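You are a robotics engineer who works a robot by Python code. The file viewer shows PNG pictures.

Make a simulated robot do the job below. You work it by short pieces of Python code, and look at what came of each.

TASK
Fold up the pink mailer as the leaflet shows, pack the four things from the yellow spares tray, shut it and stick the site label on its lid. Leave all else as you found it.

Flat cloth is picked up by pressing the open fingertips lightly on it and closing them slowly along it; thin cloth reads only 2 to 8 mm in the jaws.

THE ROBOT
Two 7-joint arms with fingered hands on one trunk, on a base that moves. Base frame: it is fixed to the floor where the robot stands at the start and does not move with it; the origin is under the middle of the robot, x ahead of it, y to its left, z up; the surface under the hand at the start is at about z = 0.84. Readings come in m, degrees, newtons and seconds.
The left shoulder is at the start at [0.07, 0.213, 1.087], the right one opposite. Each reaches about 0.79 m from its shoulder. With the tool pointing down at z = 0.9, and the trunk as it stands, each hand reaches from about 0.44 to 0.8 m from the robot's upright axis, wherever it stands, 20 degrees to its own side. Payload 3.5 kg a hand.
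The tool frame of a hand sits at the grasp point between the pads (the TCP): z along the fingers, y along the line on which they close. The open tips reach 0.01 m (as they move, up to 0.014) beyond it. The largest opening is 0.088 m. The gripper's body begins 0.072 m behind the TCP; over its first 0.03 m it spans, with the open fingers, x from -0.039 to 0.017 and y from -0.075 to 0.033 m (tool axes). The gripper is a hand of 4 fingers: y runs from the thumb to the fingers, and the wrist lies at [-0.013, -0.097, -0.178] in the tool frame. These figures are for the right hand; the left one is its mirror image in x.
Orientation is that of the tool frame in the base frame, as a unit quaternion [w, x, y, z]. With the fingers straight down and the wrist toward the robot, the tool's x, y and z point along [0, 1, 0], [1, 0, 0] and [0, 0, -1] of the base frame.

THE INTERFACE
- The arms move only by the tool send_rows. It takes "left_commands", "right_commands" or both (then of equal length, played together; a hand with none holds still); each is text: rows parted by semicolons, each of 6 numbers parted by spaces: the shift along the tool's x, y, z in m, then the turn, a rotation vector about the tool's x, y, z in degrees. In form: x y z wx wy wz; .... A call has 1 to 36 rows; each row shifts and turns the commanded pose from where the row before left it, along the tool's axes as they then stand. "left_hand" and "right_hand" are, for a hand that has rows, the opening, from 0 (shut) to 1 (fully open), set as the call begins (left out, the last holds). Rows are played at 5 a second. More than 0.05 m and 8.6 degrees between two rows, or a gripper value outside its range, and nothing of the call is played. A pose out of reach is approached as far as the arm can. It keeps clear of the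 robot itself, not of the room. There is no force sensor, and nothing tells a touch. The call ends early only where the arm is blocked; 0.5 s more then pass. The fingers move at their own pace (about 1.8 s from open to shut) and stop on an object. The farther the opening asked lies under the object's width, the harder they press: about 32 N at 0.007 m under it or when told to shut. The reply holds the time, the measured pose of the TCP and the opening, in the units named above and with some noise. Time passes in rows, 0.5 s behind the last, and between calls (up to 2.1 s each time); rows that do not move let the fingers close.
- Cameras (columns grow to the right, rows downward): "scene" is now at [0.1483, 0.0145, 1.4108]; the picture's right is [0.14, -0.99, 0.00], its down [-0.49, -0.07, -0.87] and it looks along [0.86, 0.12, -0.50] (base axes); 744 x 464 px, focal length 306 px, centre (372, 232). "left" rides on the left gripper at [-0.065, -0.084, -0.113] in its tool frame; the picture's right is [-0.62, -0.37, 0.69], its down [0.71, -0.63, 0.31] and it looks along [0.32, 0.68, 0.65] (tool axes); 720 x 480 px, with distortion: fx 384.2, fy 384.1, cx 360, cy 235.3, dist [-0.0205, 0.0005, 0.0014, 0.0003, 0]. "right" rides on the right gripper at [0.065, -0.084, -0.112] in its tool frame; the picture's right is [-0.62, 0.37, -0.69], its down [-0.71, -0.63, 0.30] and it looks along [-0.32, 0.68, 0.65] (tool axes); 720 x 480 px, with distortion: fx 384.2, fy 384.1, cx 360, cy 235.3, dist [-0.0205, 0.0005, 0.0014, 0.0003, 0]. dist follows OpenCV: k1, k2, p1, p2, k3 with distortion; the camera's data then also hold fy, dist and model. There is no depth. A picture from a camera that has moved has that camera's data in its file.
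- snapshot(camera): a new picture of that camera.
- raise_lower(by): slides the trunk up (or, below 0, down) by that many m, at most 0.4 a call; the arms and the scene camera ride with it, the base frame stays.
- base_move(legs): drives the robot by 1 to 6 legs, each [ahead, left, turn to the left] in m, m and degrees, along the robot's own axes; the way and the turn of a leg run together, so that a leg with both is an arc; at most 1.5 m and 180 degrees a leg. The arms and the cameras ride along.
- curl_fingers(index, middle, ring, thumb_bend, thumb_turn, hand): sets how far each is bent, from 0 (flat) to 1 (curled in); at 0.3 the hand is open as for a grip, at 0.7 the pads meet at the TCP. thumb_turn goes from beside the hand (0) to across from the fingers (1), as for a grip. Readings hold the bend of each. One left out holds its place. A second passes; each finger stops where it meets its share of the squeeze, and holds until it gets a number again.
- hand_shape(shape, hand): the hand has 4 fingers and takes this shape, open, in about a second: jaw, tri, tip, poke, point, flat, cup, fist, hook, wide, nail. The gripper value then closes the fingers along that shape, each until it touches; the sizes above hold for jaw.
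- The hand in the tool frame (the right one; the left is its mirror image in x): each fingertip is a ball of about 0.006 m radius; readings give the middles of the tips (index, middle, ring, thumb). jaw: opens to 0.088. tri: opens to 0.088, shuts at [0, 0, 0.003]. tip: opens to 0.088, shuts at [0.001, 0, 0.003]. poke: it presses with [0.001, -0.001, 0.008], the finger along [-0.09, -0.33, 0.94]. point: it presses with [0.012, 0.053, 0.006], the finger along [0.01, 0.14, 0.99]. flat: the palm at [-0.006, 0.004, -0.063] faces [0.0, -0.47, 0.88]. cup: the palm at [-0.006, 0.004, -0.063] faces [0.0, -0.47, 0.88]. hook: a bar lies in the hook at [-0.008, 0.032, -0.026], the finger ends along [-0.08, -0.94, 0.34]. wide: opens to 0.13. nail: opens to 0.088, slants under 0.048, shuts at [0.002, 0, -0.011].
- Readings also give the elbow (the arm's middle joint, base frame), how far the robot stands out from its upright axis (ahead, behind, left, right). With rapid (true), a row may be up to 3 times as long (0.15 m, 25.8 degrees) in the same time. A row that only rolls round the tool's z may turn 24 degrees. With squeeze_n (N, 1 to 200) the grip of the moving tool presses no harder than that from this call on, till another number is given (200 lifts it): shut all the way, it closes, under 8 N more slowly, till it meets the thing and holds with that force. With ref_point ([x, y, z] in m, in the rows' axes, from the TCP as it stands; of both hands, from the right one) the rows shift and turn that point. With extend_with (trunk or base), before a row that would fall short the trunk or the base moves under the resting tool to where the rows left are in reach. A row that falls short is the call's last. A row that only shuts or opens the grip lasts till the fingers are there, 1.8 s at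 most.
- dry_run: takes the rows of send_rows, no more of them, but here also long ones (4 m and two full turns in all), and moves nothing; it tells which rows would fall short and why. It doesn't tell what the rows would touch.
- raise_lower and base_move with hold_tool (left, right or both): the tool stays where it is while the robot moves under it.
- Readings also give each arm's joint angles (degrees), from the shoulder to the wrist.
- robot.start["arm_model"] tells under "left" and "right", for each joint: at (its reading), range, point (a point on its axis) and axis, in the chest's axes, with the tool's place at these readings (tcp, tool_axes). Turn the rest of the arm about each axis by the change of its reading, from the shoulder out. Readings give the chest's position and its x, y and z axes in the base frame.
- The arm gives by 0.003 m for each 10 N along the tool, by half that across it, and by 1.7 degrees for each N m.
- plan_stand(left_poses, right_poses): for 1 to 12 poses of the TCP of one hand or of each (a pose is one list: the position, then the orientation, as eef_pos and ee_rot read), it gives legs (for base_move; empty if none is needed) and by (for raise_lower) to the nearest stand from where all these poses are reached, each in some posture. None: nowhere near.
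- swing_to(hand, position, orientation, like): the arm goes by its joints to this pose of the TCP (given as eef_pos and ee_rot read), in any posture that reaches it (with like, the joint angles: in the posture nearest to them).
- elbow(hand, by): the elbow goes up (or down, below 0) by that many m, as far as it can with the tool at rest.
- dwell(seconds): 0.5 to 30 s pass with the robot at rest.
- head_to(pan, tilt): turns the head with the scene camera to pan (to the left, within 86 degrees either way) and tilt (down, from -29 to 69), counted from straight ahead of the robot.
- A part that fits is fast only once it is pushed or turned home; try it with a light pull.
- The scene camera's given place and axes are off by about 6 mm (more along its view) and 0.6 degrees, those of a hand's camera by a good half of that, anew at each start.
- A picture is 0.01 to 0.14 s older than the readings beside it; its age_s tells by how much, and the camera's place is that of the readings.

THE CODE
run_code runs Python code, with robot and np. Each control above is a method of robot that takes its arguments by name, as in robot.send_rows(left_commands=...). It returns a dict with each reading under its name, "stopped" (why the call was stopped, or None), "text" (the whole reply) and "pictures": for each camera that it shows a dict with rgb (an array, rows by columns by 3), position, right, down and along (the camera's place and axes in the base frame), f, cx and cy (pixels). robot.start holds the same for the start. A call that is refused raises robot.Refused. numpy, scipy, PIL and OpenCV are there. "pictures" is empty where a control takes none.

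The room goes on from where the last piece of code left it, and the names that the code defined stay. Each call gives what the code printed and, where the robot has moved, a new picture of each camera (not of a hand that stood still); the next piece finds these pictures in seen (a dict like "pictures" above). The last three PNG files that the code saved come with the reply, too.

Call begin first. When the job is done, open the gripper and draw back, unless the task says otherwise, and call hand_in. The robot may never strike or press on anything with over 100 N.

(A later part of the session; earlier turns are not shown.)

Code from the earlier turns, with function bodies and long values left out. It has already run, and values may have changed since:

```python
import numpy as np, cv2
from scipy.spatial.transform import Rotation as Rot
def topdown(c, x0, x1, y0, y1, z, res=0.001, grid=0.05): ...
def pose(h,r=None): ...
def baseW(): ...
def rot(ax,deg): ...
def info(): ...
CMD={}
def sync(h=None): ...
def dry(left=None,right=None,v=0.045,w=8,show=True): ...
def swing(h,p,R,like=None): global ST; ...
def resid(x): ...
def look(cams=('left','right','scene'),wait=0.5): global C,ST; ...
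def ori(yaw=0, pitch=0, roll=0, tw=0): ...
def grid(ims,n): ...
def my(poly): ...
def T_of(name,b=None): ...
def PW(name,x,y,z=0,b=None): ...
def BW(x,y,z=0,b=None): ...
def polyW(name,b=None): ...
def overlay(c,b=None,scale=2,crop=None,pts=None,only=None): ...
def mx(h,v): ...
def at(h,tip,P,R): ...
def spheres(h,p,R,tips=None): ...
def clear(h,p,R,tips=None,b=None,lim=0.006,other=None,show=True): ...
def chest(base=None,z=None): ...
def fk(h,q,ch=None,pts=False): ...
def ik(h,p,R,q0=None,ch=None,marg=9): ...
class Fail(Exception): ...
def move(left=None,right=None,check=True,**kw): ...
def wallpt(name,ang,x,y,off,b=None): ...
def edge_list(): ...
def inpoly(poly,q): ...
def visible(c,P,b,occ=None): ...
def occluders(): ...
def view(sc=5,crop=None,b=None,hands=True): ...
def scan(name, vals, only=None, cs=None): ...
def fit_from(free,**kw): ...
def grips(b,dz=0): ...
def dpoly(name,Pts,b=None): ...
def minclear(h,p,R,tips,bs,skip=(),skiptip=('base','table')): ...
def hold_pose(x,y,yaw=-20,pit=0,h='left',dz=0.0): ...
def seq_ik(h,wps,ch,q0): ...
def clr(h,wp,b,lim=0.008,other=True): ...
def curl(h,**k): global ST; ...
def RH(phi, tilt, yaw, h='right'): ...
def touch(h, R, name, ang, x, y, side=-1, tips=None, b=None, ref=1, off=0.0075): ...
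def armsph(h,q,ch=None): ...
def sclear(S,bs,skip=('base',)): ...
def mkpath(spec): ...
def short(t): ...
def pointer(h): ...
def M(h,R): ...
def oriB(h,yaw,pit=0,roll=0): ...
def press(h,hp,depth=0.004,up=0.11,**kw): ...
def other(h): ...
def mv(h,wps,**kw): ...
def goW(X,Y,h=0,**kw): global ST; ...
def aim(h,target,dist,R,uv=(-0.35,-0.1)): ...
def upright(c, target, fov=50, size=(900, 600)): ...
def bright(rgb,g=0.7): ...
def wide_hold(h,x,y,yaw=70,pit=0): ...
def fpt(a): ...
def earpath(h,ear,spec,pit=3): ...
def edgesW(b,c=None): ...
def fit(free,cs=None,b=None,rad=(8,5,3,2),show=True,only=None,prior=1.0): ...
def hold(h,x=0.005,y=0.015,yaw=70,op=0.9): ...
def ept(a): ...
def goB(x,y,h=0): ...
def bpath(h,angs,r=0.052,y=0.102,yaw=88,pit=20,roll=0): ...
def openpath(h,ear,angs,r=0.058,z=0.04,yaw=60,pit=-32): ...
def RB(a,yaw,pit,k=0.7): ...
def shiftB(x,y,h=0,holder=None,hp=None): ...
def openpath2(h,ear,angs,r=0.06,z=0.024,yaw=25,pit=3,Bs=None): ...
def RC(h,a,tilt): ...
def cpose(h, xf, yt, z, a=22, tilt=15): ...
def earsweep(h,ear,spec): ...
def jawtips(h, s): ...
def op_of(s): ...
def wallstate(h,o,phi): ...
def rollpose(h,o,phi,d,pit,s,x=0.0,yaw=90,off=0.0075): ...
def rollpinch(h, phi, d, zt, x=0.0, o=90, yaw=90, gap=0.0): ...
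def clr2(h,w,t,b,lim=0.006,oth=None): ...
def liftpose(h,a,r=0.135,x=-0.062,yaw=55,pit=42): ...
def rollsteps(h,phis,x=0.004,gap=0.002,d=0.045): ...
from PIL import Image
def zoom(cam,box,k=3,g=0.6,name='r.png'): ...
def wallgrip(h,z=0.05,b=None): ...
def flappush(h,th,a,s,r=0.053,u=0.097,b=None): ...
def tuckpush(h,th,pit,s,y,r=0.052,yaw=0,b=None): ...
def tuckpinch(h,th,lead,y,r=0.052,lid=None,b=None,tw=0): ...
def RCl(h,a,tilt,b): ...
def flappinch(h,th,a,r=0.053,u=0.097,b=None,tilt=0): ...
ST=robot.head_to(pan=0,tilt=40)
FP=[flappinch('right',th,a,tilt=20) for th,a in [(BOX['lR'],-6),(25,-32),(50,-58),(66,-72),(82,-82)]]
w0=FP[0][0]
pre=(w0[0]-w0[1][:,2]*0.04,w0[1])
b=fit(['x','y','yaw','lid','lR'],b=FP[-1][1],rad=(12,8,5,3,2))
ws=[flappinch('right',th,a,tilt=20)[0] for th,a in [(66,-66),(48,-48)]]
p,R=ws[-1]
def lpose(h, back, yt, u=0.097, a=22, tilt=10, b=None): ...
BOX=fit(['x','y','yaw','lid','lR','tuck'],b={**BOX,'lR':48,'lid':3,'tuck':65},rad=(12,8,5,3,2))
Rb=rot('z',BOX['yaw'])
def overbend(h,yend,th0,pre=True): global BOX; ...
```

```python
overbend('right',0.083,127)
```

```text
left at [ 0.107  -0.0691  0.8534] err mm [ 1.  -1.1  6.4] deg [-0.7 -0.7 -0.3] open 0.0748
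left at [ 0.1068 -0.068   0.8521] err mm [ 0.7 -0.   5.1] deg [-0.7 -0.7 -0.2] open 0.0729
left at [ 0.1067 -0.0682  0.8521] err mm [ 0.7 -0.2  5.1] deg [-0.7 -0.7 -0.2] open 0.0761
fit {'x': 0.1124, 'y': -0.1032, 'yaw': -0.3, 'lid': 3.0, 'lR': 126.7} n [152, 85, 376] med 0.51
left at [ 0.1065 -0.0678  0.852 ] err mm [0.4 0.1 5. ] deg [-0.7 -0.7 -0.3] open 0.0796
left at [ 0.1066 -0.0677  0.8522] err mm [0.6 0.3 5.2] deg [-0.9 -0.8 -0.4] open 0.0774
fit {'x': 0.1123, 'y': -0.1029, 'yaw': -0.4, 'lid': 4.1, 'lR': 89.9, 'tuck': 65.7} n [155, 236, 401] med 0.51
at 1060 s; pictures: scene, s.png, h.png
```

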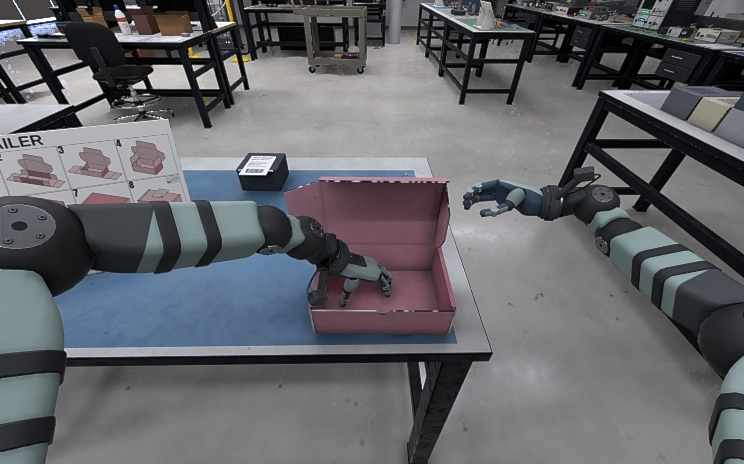

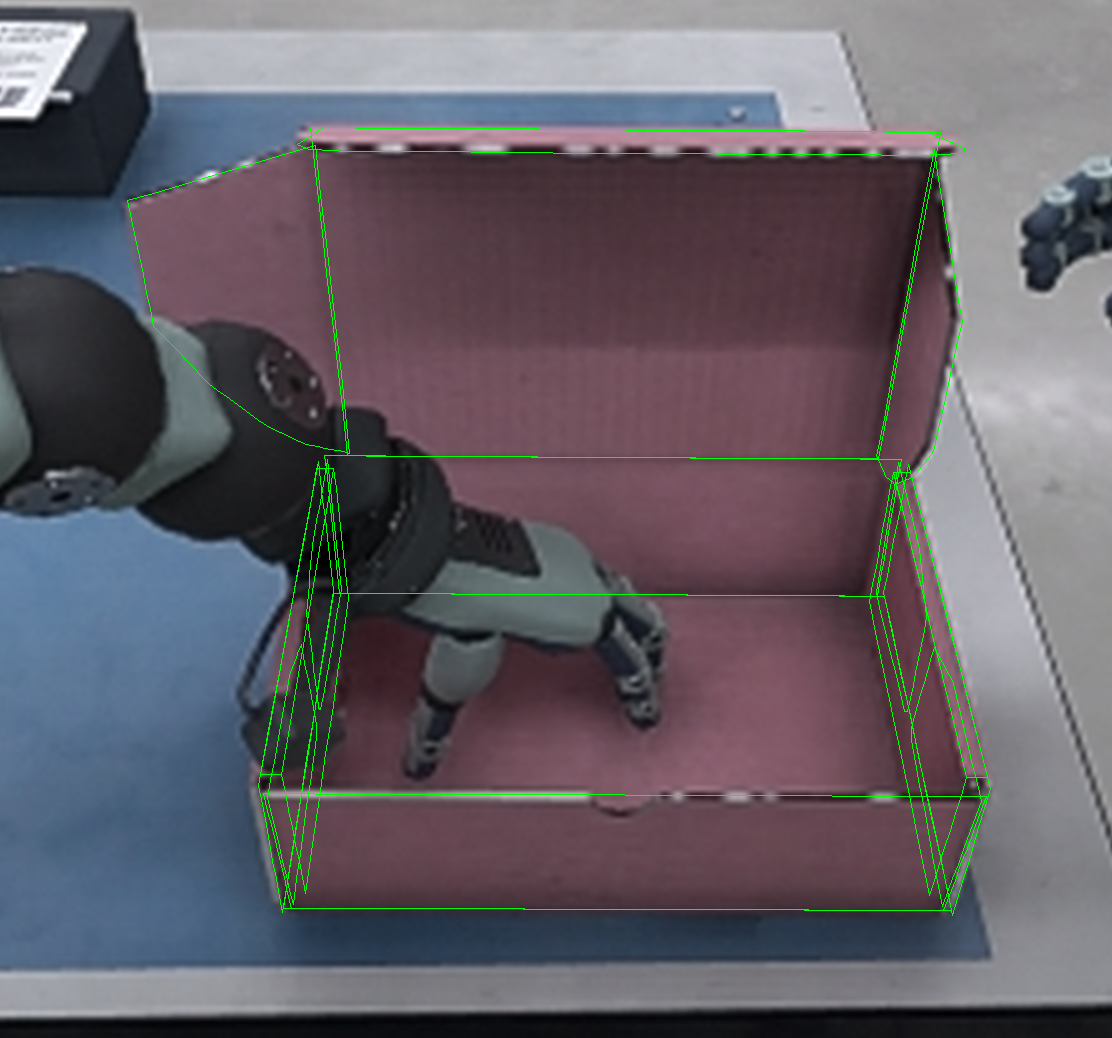

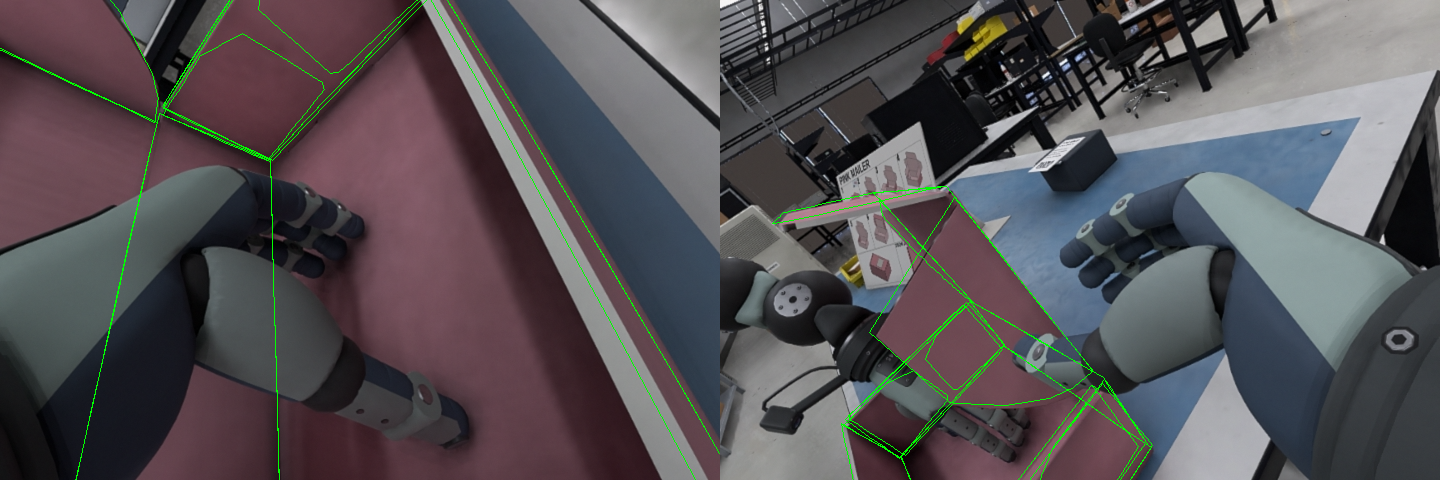

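```python
def pathclr(h,wps,b=None,lim=0.008,tips=None,n=5):
    b=b or BOX; oth=spheres(other(h),*CMD[other(h)]); out={}; p0,R0=CMD[h]
    for p,R in wps:
        for t in np.linspace(0,1,n+1)[1:]:
            Q=Rot.from_rotvec(Rot.from_matrix(R@R0.T).as_rotvec()*t).as_matrix()@R0
            for k,v in clear(h,p0*(1-t)+p*t,Q,tips=tips,b=b,lim=lim,show=False,other=oth).items(): out['%s/%s'%k]=min(out.get('%s/%s'%k,99),round(float(v)*1000))
        p0,R0=p,R
    return out
Rb=rot('z',BOX['yaw'])
p,R=CMD['left']; wl=[(p+[0,0,0.022],R),(p+Rb@[-0.025,0,0.05],R),(p+Rb@[-0.04,0,0.11],R),(BW(-0.05,0.20,0.15),oriB('left',60,0)),(BW(0.05,0.24,0.185),RCl('left',-6,20,BOX))]
print(pathclr('left',wl[1:]))
mv('left',wl[:1],v=0.01,quiet=True); mv('left',wl[1:3],v=0.02,quiet=True); mv('left',wl[3:],lh=0.43,quiet=True)
hpR=wide_hold('right',-0.012,-0.025,58)
wr=[(BW(-0.02,-0.24,0.17),oriB('right',70,10)),(hpR[0]+Rb@[-0.04,-0.08,0.13],hpR[1]),(hpR[0]+Rb@[-0.02,0,0.11],hpR[1]),(hpR[0]+Rb@[-0.005,0,0.05],hpR[1]),(hpR[0]+[0,0,0.012],hpR[1])]
print(pathclr('right',wr,tips=jawtips('right',0.091),lim=0.012)); print(short(dry(None,wr,show=False)['text']))
```

```text
{'f0/base': 4, 'f1/base': 2, 'f2/base': 5, 'thumb/base': 2, 'f0/table': 6, 'f1/table': 5, 'f2/table': 8, 'thumb/table': 4}
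{'f0/base': 11, 'f1/base': 11, 'thumb/base': 12}
every row is in reach
at 1068 s; pictures: scene, left
```

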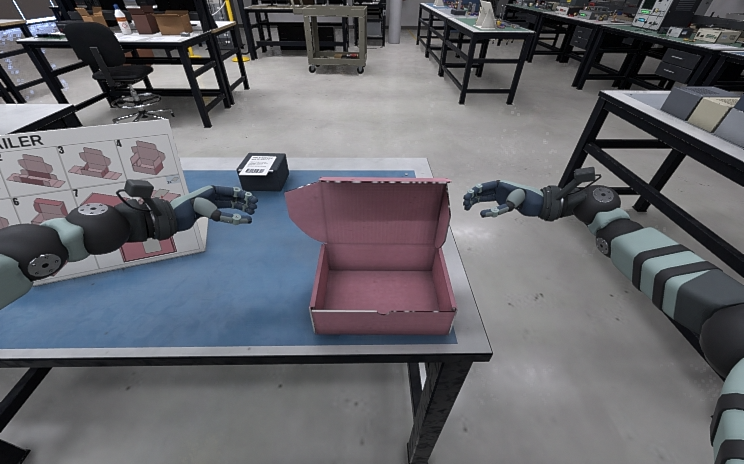

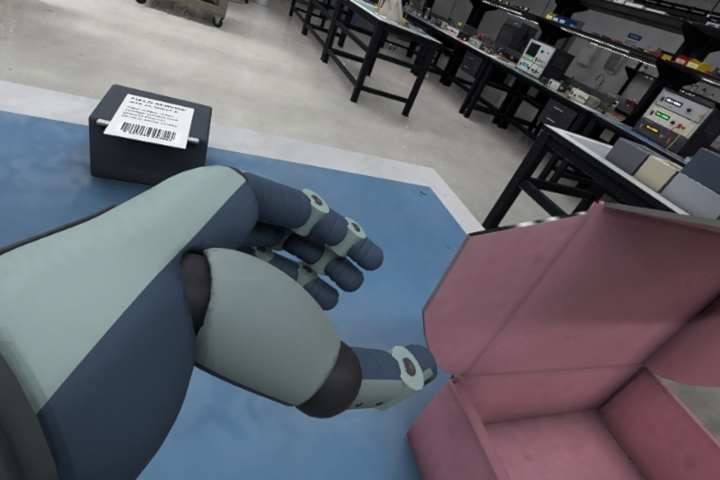

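```python
p,R=CMD['right']; mv('right',[(p+Rb@[-0.03,-0.04,0],R)]+wr[:3],rh=0.9,quiet=True)
p=BW(-0.53,-0.03); goW(p[0],p[1],BOX['yaw'],hold_tool='both'); sync()
look(); BOX=fit(['x','y','yaw','lid','lL','lR','tuck']); Rb=rot('z',BOX['yaw'])
hpR=wide_hold('right',-0.012,-0.025,58)
mv('right',[(hpR[0]+Rb@[-0.005,0,0.05],hpR[1]),(hpR[0]+[0,0,0.012],hpR[1])],v=0.02,quiet=True); mv('right',[(hpR[0]+[0,0,-0.006],hpR[1])],v=0.005)
FP=[flappinch('left',th,a,tilt=20) for th,a in [(BOX['lL'],-6),(25,-32),(50,-58),(66,-72),(82,-82)]]
w0=FP[0][0]; pre=(w0[0]-w0[1][:,2]*0.04,w0[1])
r=dry([pre]+[w for w,b in FP],None,show=False); print(short(r['text']))
oth=spheres('right',*pose('right')); print([clr2('left',w,jawtips('left',0.015),b,lim=0.02,oth=oth) for w,b in FP[::2]])
assert 'every row' in r['text']
mv('left',[pre],quiet=True); mv('left',[w0],v=0.01)
mv('left',[w0],lh=0.0,hold=4,squeeze_n=12,quiet=True)
mv('left',[w for w,b in FP[1:]],v=0.005,w=4)
look(); b=fit(['x','y','yaw','lid','lL'],b=FP[-1][1],rad=(12,8,5,3,2)); view(b=b)
```

```text
base None [0.6473, 0.9806, -97.8]
baseW [-0.4171 -0.1298 -0.1   ]
fit {'x': 0.1124, 'y': -0.0992, 'yaw': -0.3, 'lid': 4.7, 'lL': -1.7, 'lR': 87.7, 'tuck': 64.5} n [236, 341, 415] med 0.51
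left at [0.1622 0.136  1.0289] err mm [-2.2  0.8  2.2] deg [0. 0. 0.] open 0.0382
right at [ 0.0974 -0.1196  0.8521] err mm [1.3 1.8 5.1] deg [ 0.4 -0.6  0. ] open 0.0791
every row is in reach
[{'f0/lL': 0, 'f1/lL': 1, 'f2/lL': 1, 'thumb/lL': 0}, {'f0/lL': 0, 'f1/lL': 1, 'f2/lL': 1, 'thumb/lL': 0}, {'f0/lL': 0, 'f1/lL': 1, 'f2/lL': 1, 'thumb/lL': 0}]
left at [0.1914 0.1046 1.0376] err mm [-2.6  1.   3.6] deg [-0.   0.2  0.1] open 0.0382
right at [ 0.0976 -0.1195  0.8523] err mm [1.5 2.  5.3] deg [ 0.3 -0.7  0. ] open 0.0792
left at [0.1951 0.0679 1.0225] err mm [-2.8  1.8  2.1] deg [-0.   0.2  0.1] open 0.0382
right at [ 0.0973 -0.1201  0.8522] err mm [1.2 1.4 5.2] deg [ 0.4 -0.7  0. ] open 0.0783
right at [ 0.0976 -0.12    0.8523] err mm [1.5 1.5 5.3] deg [ 0.5 -0.6  0. ] open 0.0787
left at [0.1392 0.0193 1.0212] err mm [-1.9  0.9  1.3] deg [ 0.3 -0.1 -0. ] open 0.0003
right at [ 0.0975 -0.1196  0.8526] err mm [1.4 1.9 5.6] deg [ 0.1 -0.1  0. ] open 0.0776
fit {'x': 0.1122, 'y': -0.0999, 'yaw': 0.1, 'lid': 5.9, 'lL': 82.9} n [122, 203, 187] med 0.61
at 1092 s; pictures: scene, right, left, s.png, h.png
```

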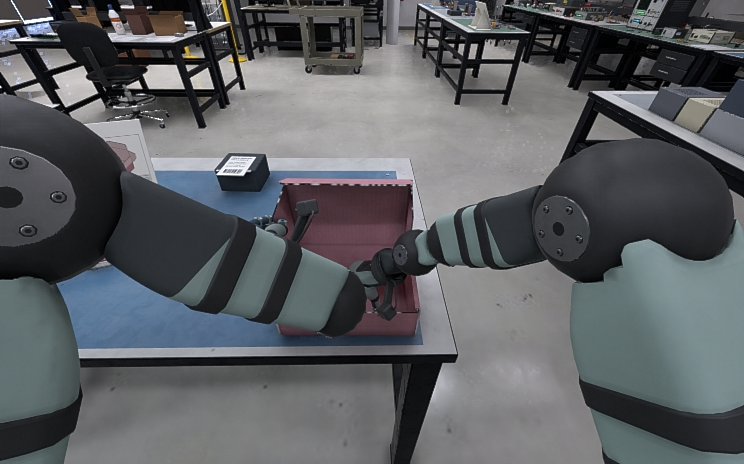

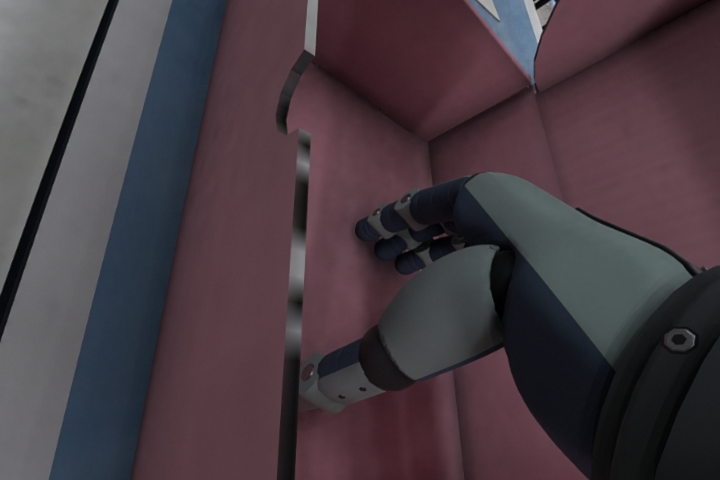

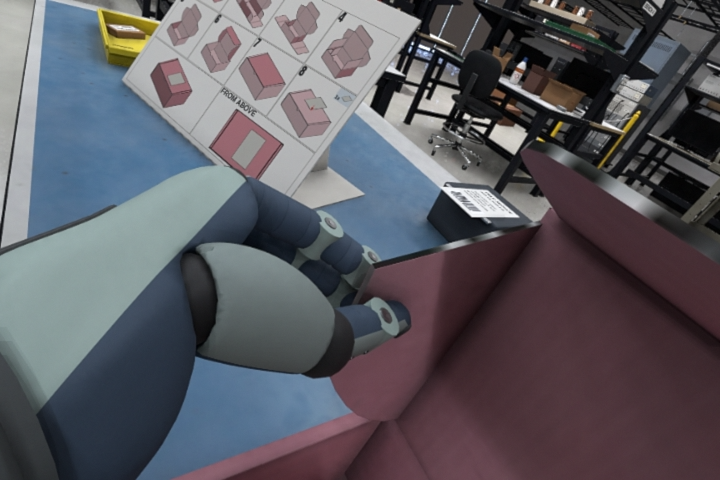

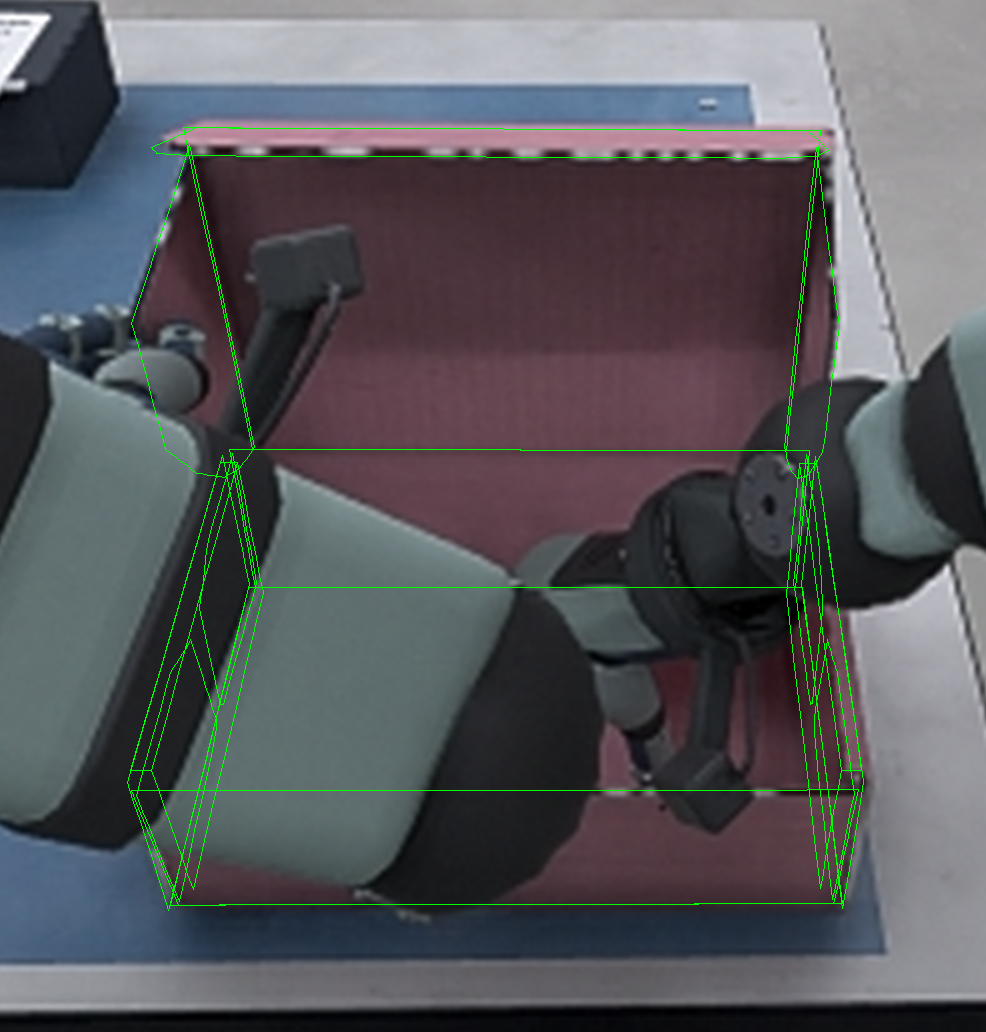

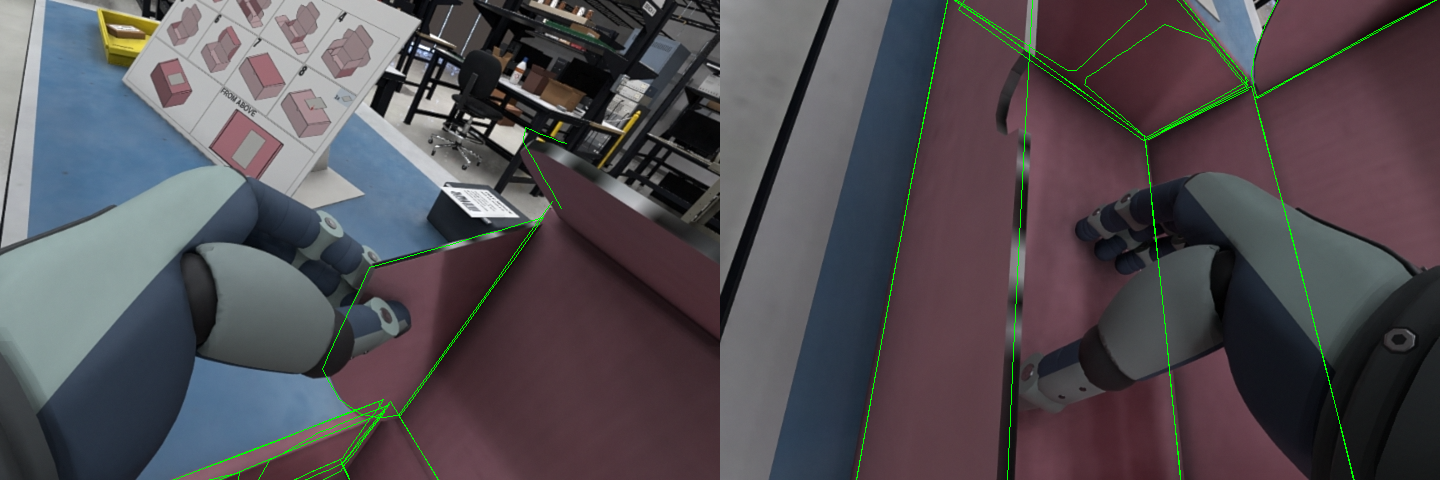

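```python
ws=[flappinch('left',th,a,tilt=20)[0] for th,a in [(66,-66),(48,-48)]]
mv('left',ws,v=0.006,w=5,quiet=True)
mv('left',[ws[-1]],lh=0.43,squeeze_n=200,hold=3,quiet=True)
p,R=ws[-1]; mv('left',[(p-R[:,2]*0.045,R)],v=0.012,quiet=True)
mv('left',[(p-R[:,2]*0.045+Rb@[0.0,0.025,0],RCl('left',-15,15,BOX)),lpose('left',0.014,0.195)],quiet=True)
look(); BOX=fit(['x','y','yaw','lid','lL','tuck'],b={**BOX,'lL':48},rad=(12,8,5,3,2)); Rb=rot('z',BOX['yaw'])
overbend('left',0.087,126)
```

```text
right at [ 0.0972 -0.1197  0.8517] err mm [1.1 1.8 4.7] deg [ 0.4 -0.4 -0.1] open 0.0774
right at [ 0.0972 -0.1196  0.8517] err mm [1.1 1.9 4.7] deg [ 0.4 -0.4 -0.1] open 0.0771
right at [ 0.0972 -0.1196  0.8517] err mm [1.1 1.9 4.7] deg [ 0.3 -0.5 -0.1] open 0.0771
right at [ 0.0973 -0.1195  0.8517] err mm [1.2 1.9 4.7] deg [ 0.4 -0.4 -0.1] open 0.0771
fit {'x': 0.1118, 'y': -0.1007, 'yaw': -0.5, 'lid': 4.0, 'lL': 48.0, 'tuck': 66.5} n [229, 174, 461] med 0.50
right at [ 0.0973 -0.1196  0.8517] err mm [1.2 1.8 4.7] deg [ 0.4 -0.4 -0.1] open 0.0771
right at [ 0.0974 -0.1194  0.8517] err mm [1.3 2.  4.7] deg [ 0.4 -0.4 -0.1] open 0.0769
right at [ 0.0974 -0.1194  0.8517] err mm [1.3 2.  4.7] deg [ 0.4 -0.4 -0.1] open 0.0769
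fit {'x': 0.1117, 'y': -0.1007, 'yaw': -0.3, 'lid': 4.1, 'lL': 127.8} n [105, 191, 459] med 0.49
right at [ 0.0973 -0.1195  0.8517] err mm [1.2 1.9 4.7] deg [ 0.4 -0.4 -0.1] open 0.0772
right at [ 0.0973 -0.1195  0.8517] err mm [1.2 1.9 4.7] deg [ 0.4 -0.4 -0.1] open 0.0772
fit {'x': 0.1118, 'y': -0.1007, 'yaw': -0.4, 'lid': 3.8, 'lL': 86.0, 'tuck': 67.8} n [211, 188, 485] med 0.53
at 1112 s; pictures: scene, left, s.png, h.png
```

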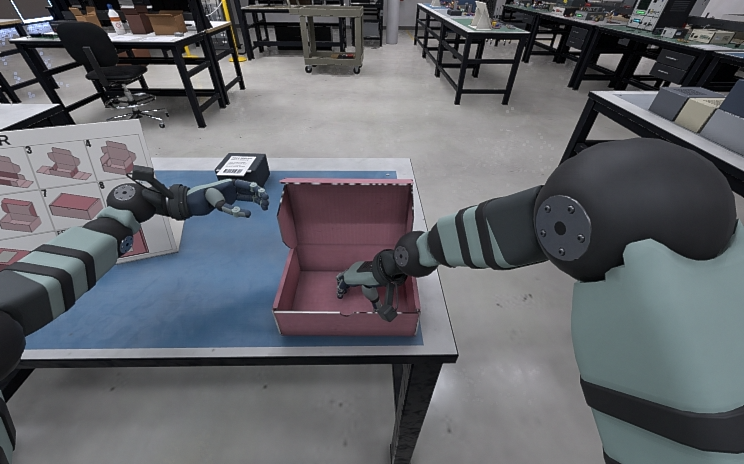

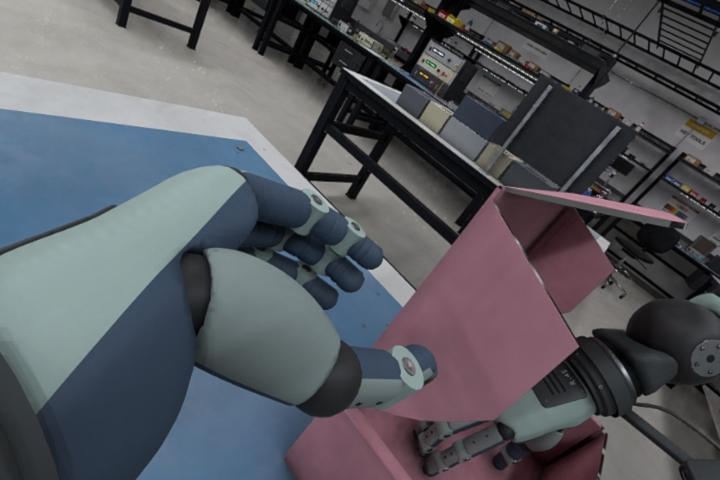

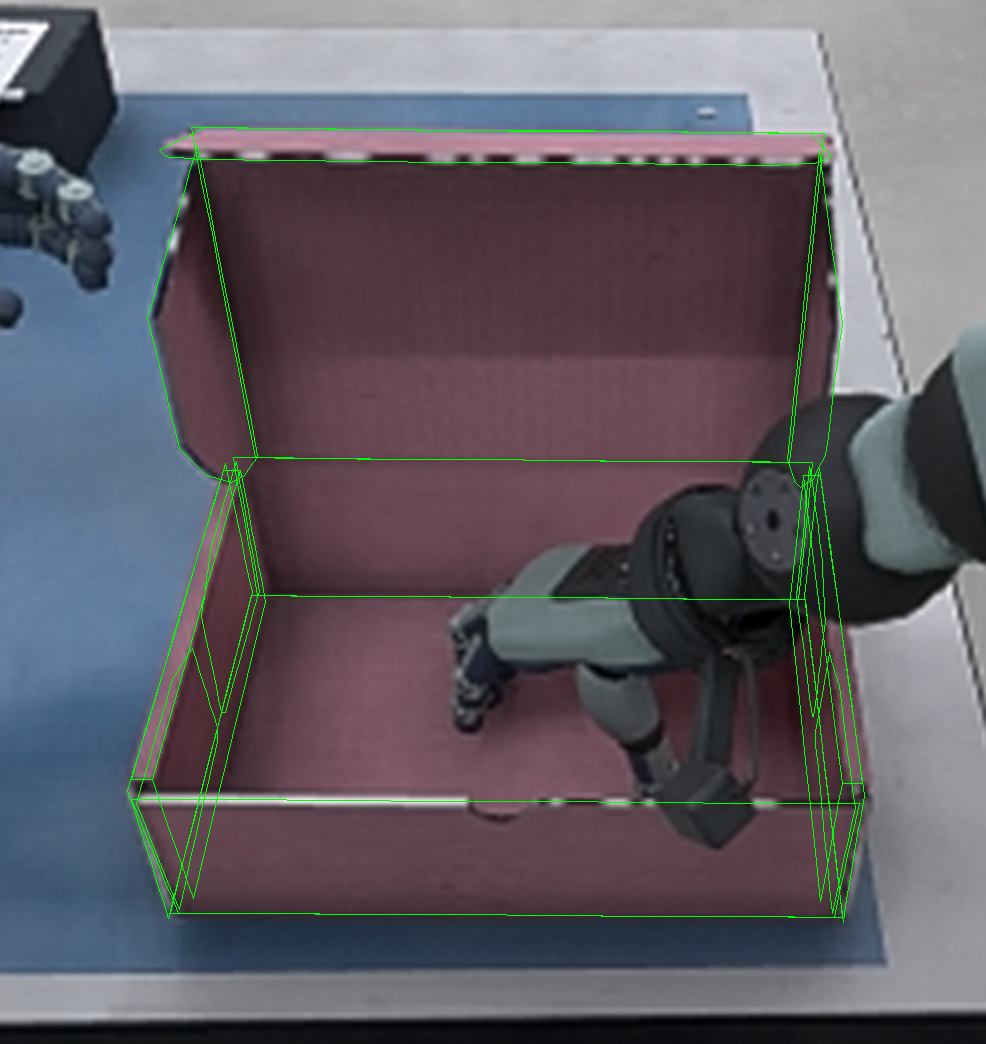

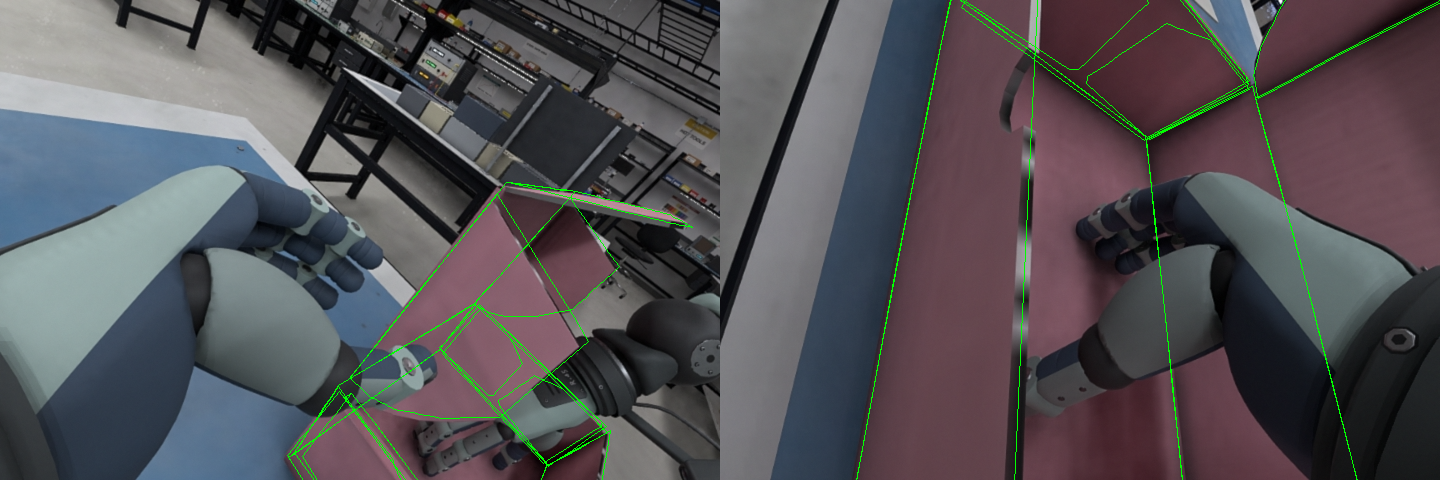

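```python
BOX['lL']=88; BOX['lR']=89
p,R=CMD['right']; wr=[(p+[0,0,0.022],R),(p+Rb@[-0.005,0,0.05],R),(p+Rb@[-0.02,0,0.115],R),(np.array([0.0,-0.33,1.0]),ori(45,0))]
p,R=CMD['left']; wl=[(p+Rb@[-0.02,0.04,0],R),(p+Rb@[-0.08,0.05,0],R),(np.array([0.0,0.14,1.0]),ori(-45,0))]
print(pathclr('right',wr[1:]),pathclr('left',wl))
mv('right',wr[:1],v=0.01,quiet=True); mv('right',wr[1:3],v=0.02,quiet=True)
move(left=wl,right=wr[3:],quiet=True)
goW(-0.52,-0.13,0); goW(-0.52,0.55,0)
ST=robot.head_to(pan=70,tilt=35); look(('scene',)); Image.fromarray(C['scene']['rgb']).save('a.png'); info(); print({k:v for k,v in ST.items() if 'stand' in k or 'out' in k})
```

```text
{'f0/base': 2, 'f1/base': 4, 'f2/base': 6, 'thumb/base': 2, 'f0/table': 4, 'f1/table': 7, 'thumb/table': 4} {}
left at [0.1885 0.0727 1.023 ] err mm [-2.5  1.   3.1] deg [-0.1  0.1  0. ] open 0.038
left at [0.188  0.0728 1.023 ] err mm [-2.9  1.1  3.1] deg [-0.1  0.1  0. ] open 0.038
base None [0.6523, 1.0821, -98.2]
baseW [-0.5181 -0.1384 -0.5   ]
base None [1.3406, 0.9899, -97.8]
baseW [-0.5191  0.5562 -0.1   ]
t 1130.7 base [-0.5191  0.5561 -0.1   ] chest z 1.0454 stopped None
left [-0.1066  0.8319  1.0006] x [0.7  0.71 0.  ] y [ 0.71 -0.7  -0.  ] z [-0.  0. -1.] open 0.038 jaw J [169.7, 3.6, -38.3, 118.6, -50.1, -33.0, -47.5] elb [-0.37  0.8   1.33]
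right [-0.1027  0.3618  1.0004] x [-0.71  0.7  -0.  ] y [ 0.7   0.71 -0.  ] z [ 0. -0. -1.] open 0.081 jaw J [170.0, -7.4, -29.2, 123.6, -52.4, -24.4, -38.0] elb [-0.37  0.37  1.33]
{'stands out': [0.481, 0.265, 0.428, 0.35]}
at 1131 s; pictures: scene, right, left, a.png
```

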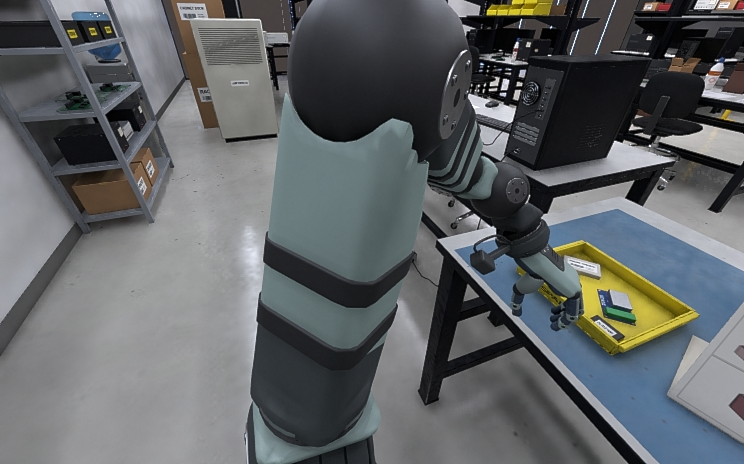

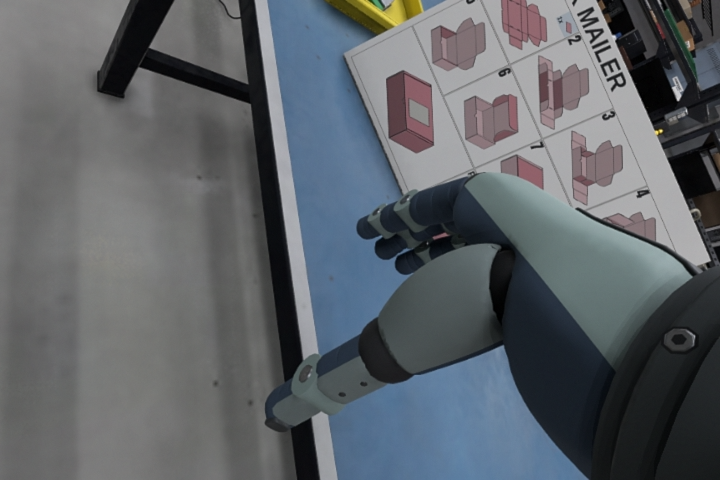

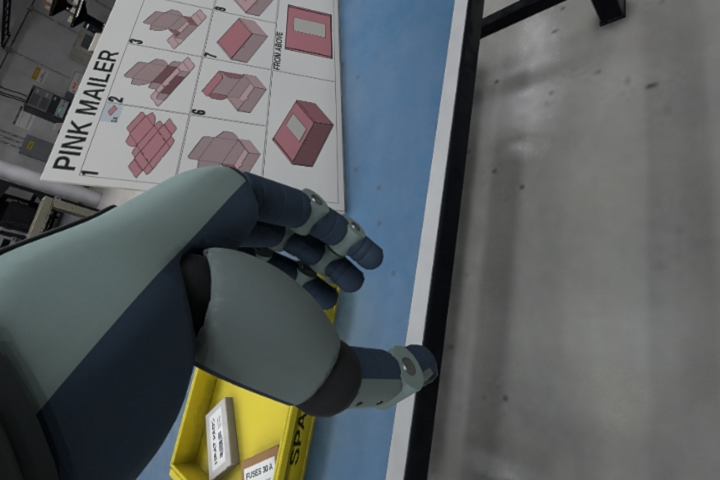

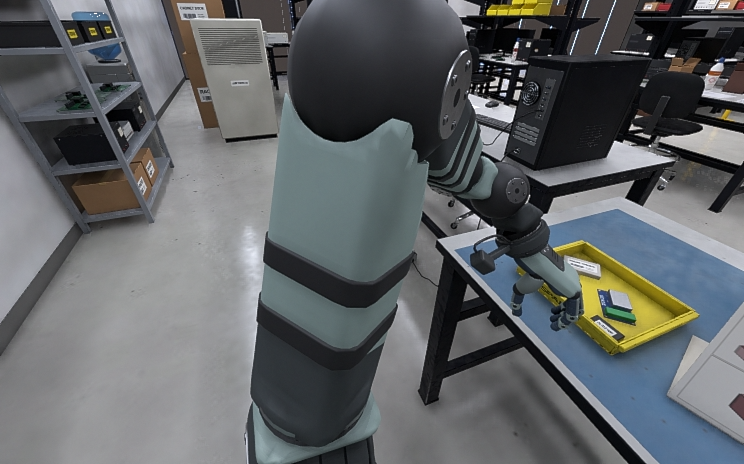

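```python
goW(-0.46,0.98,0)
ST=robot.head_to(pan=0,tilt=42)
for h in ('left','right'):
    ST=robot.elbow(hand=h,by=-0.13)
sync(); info()
look(); zoom('scene',(250,150,510,330),k=5,g=0.9)
```

```text
base None [1.7608, 0.8761, -97.7]
baseW [-0.4627  0.9882  0.    ]
t 1137.9 base [-0.4627  0.9882  0.    ] chest z 1.0463 stopped None
left [-0.0488  1.2642  1.0003] x [ 0.7   0.71 -0.  ] y [ 0.71 -0.7  -0.  ] z [-0.  0. -1.] open 0.038 jaw J [152.5, -10.0, -60.1, 115.5, -81.9, -24.6, -40.7] elb [-0.24  1.17  1.3 ]
right [-0.0435  0.7952  0.999 ] x [-0.71  0.7  -0.  ] y [ 0.7   0.71 -0.  ] z [ 0. -0. -1.] open 0.081 jaw J [162.2, -17.4, -42.0, 122.4, -69.8, -20.8, -34.9] elb [-0.28  0.84  1.31]
at 1138 s; pictures: scene, right, left, r.png
```

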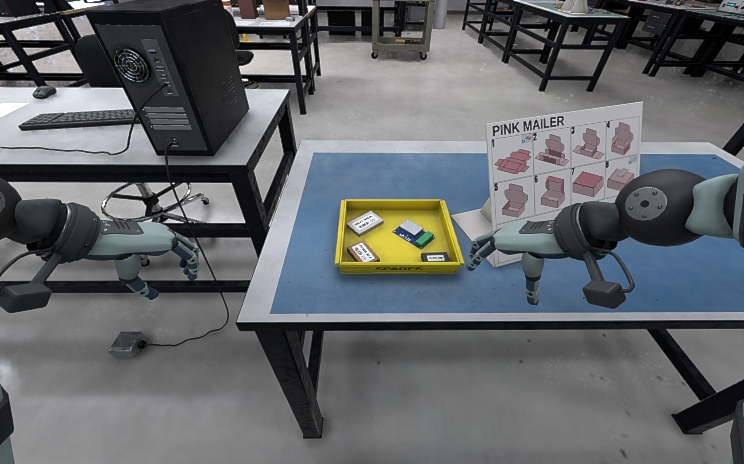

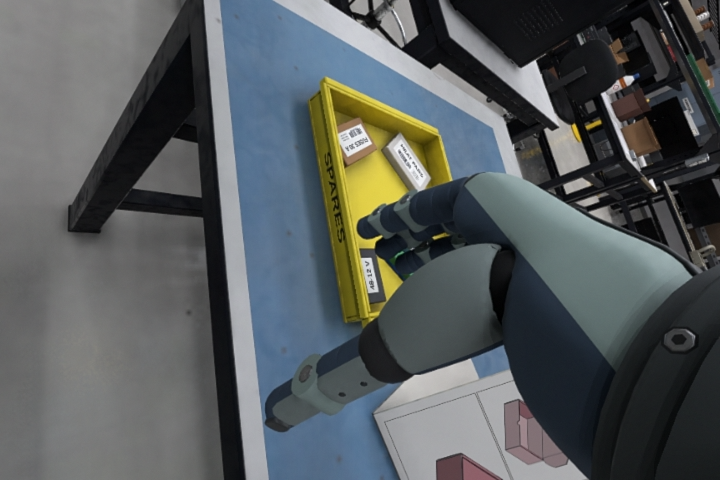

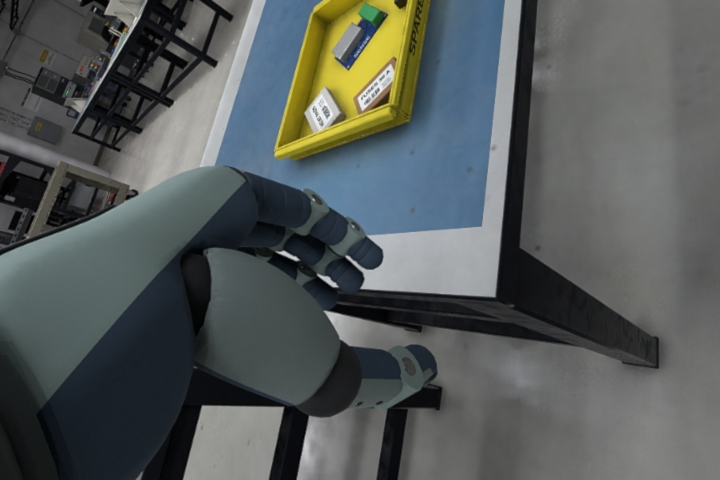

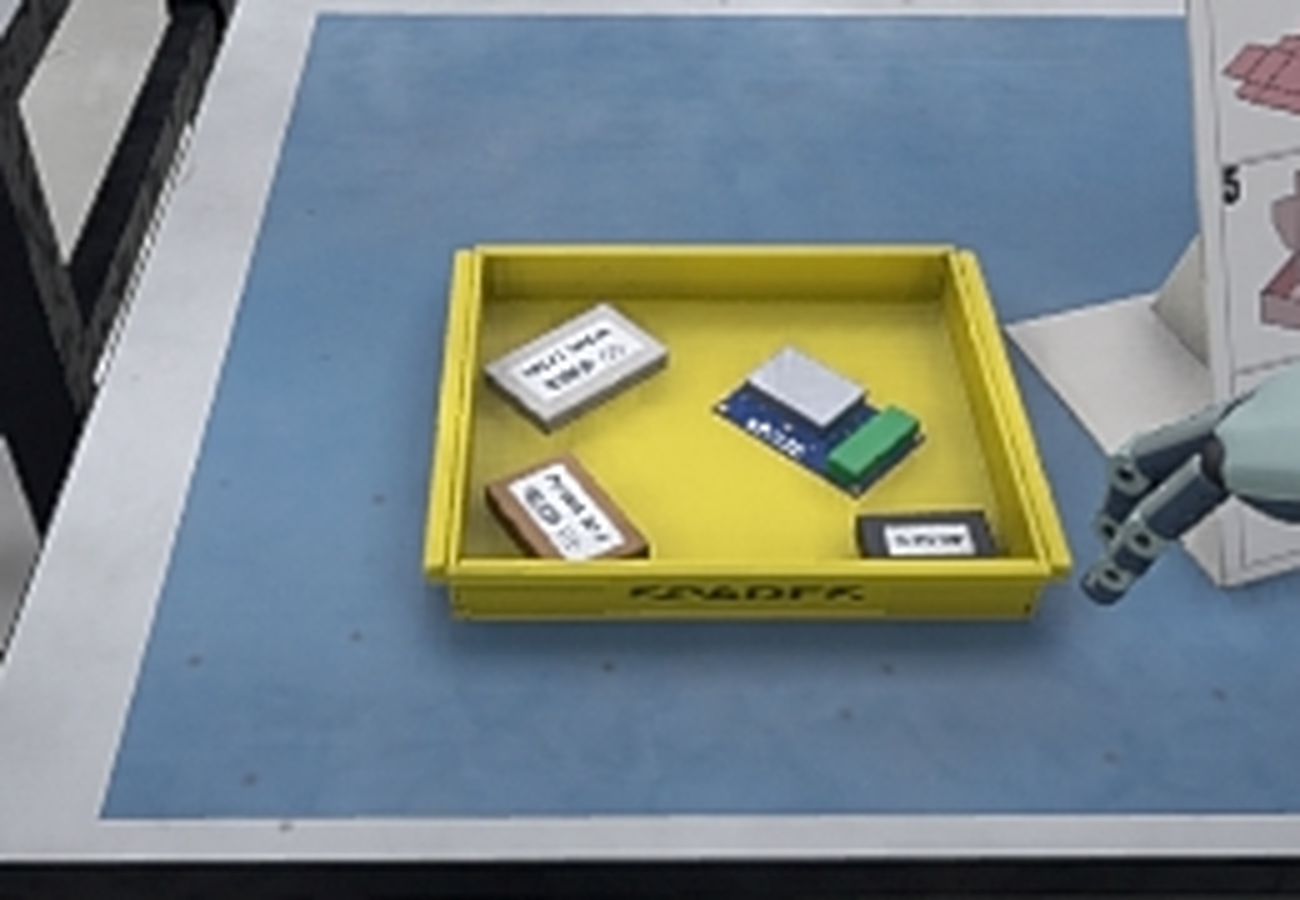

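```python
goW(-0.56,0.98,0)
print(baseW())
swing('left',np.array([-0.05,1.16,1.02]),ori(-50,0),like=[140,45,42,110,25,-22,-75])
swing('right',np.array([-0.08,0.80,1.02]),ori(45,0),like=[140,45,42,110,25,-22,-75])
info()
```

```text
base None [1.7621, 0.974, -97.8]
baseW [-0.5598  0.9759 -0.1   ]
[-0.5598  0.9759 -0.1   ]
swing None [-0.0499  1.1597  1.0201] [151.5, 40.6, 39.8, 99.9, 33.5, -35.9, -67.2]
swing None [-0.0799  0.8001  1.0208] [156.3, 44.4, 41.3, 109.3, 38.0, -30.1, -60.3]
t 1148.3 base [-0.5598  0.9759 -0.1   ] chest z 1.0454 stopped None
left [-0.0498  1.1592  1.0204] x [ 0.77  0.64 -0.  ] y [ 0.64 -0.77  0.  ] z [ 0. -0. -1.] open 0.038 jaw J [151.5, 40.6, 39.7, 99.9, 33.4, -35.9, -67.2] elb [-0.36  1.37  1.24]
right [-0.0799  0.8001  1.0208] x [-0.71  0.71  0.  ] y [ 0.71  0.71 -0.  ] z [-0.  0. -1.] open 0.081 jaw J [156.3, 44.4, 41.3, 109.3, 38.0, -30.1, -60.3] elb [-0.38  0.57  1.24]
at 1148 s; pictures: scene, right, left
```

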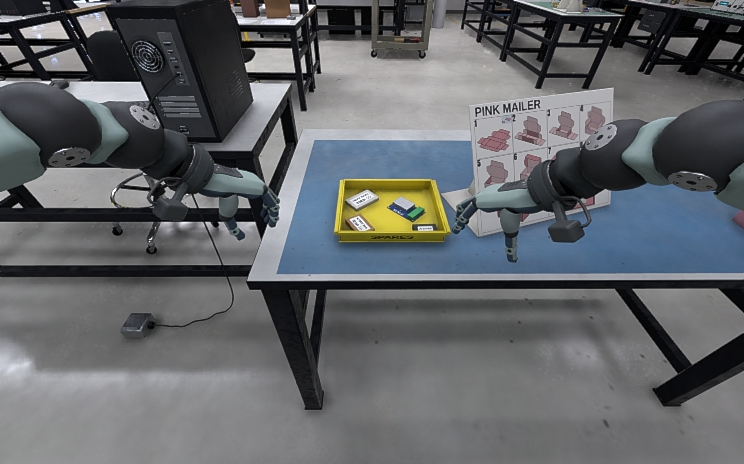

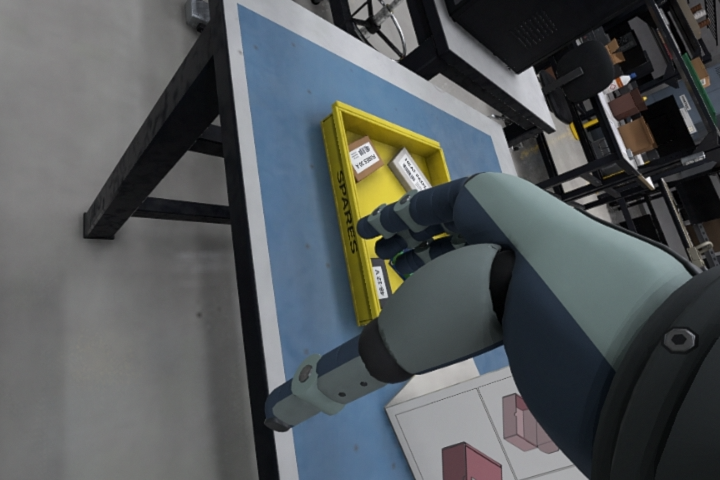

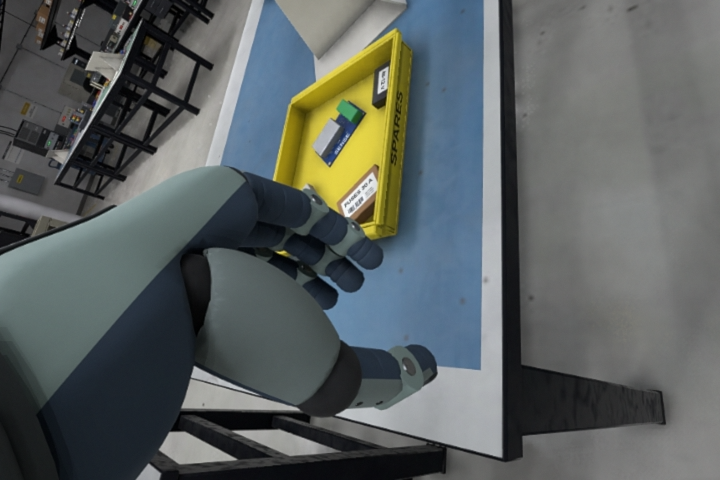

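```python
goW(-0.44,0.93,0)
move(right=(np.array([0.0,0.66,1.0]),ori(45,0)),quiet=True)
VS=[]
for tg,yw,pt,ds in [((0.22,0.97,0.85),-50,-20,0.30),((0.22,0.95,0.85),-10,-25,0.28)]:
    w=aim('left',tg,ds,ori(yw,pt)); print(w[0],short(dry([w],None,show=False)['text']))
    move(left=w,quiet=True); look(('left','scene')); VS.append(C['left'])
    if len(VS)==1: Image.fromarray(C['left']['rgb']).save('a.png')
VS.append(C['scene'])
grid([topdown(c,0.09,0.37,0.79,1.13,0.862,res=0.0005) for c in VS],2).save('t.png')
```

```text
base None [1.7052, 0.8577, -97.7]
baseW [-0.4369  0.935   0.    ]
[0.2373 1.0364 1.0041] left hand would fall short: row 5 (row 5: the arm is stretched; short by 0.024 m and 3.0 degrees; no clear posture reaches the last pose from here; it does with the base 
Traceback (most recent call last):
  File "code162", line 6, in <module>
    move(left=w,quiet=True); look(('left','scene')); VS.append(C['left'])
    ~~~~^^^^^^^^^^^^^^^^^^^
  File "code23", line 27, in move
    if 'every row is in reach' not in r['text']: raise Fail(r['text'][:500])
                                                 ^^^^^^^^^^^^^^^^^^^^^^^^^^^
Fail: left hand would fall short: row 5 (row 5: the arm is stretched; short by 0.024 m and 3.0 degrees; no clear posture reaches the last pose from here; it does with the base 0.1 m ahead and 0.0 to the left; it does with the tool turned by [-28.0, 7.0, -7.0] degrees about the base axes; with extend_with the robot looks for a place from which the rows are in reach)
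left fingertips at the last pose, as now bent (base frame): [[1.695, 0.168, 0.993], [1.702, 0.157, 0.993], [1.709, 0.144, 0.995], [1.738,
at 1153 s; pictures: scene, right, left
```

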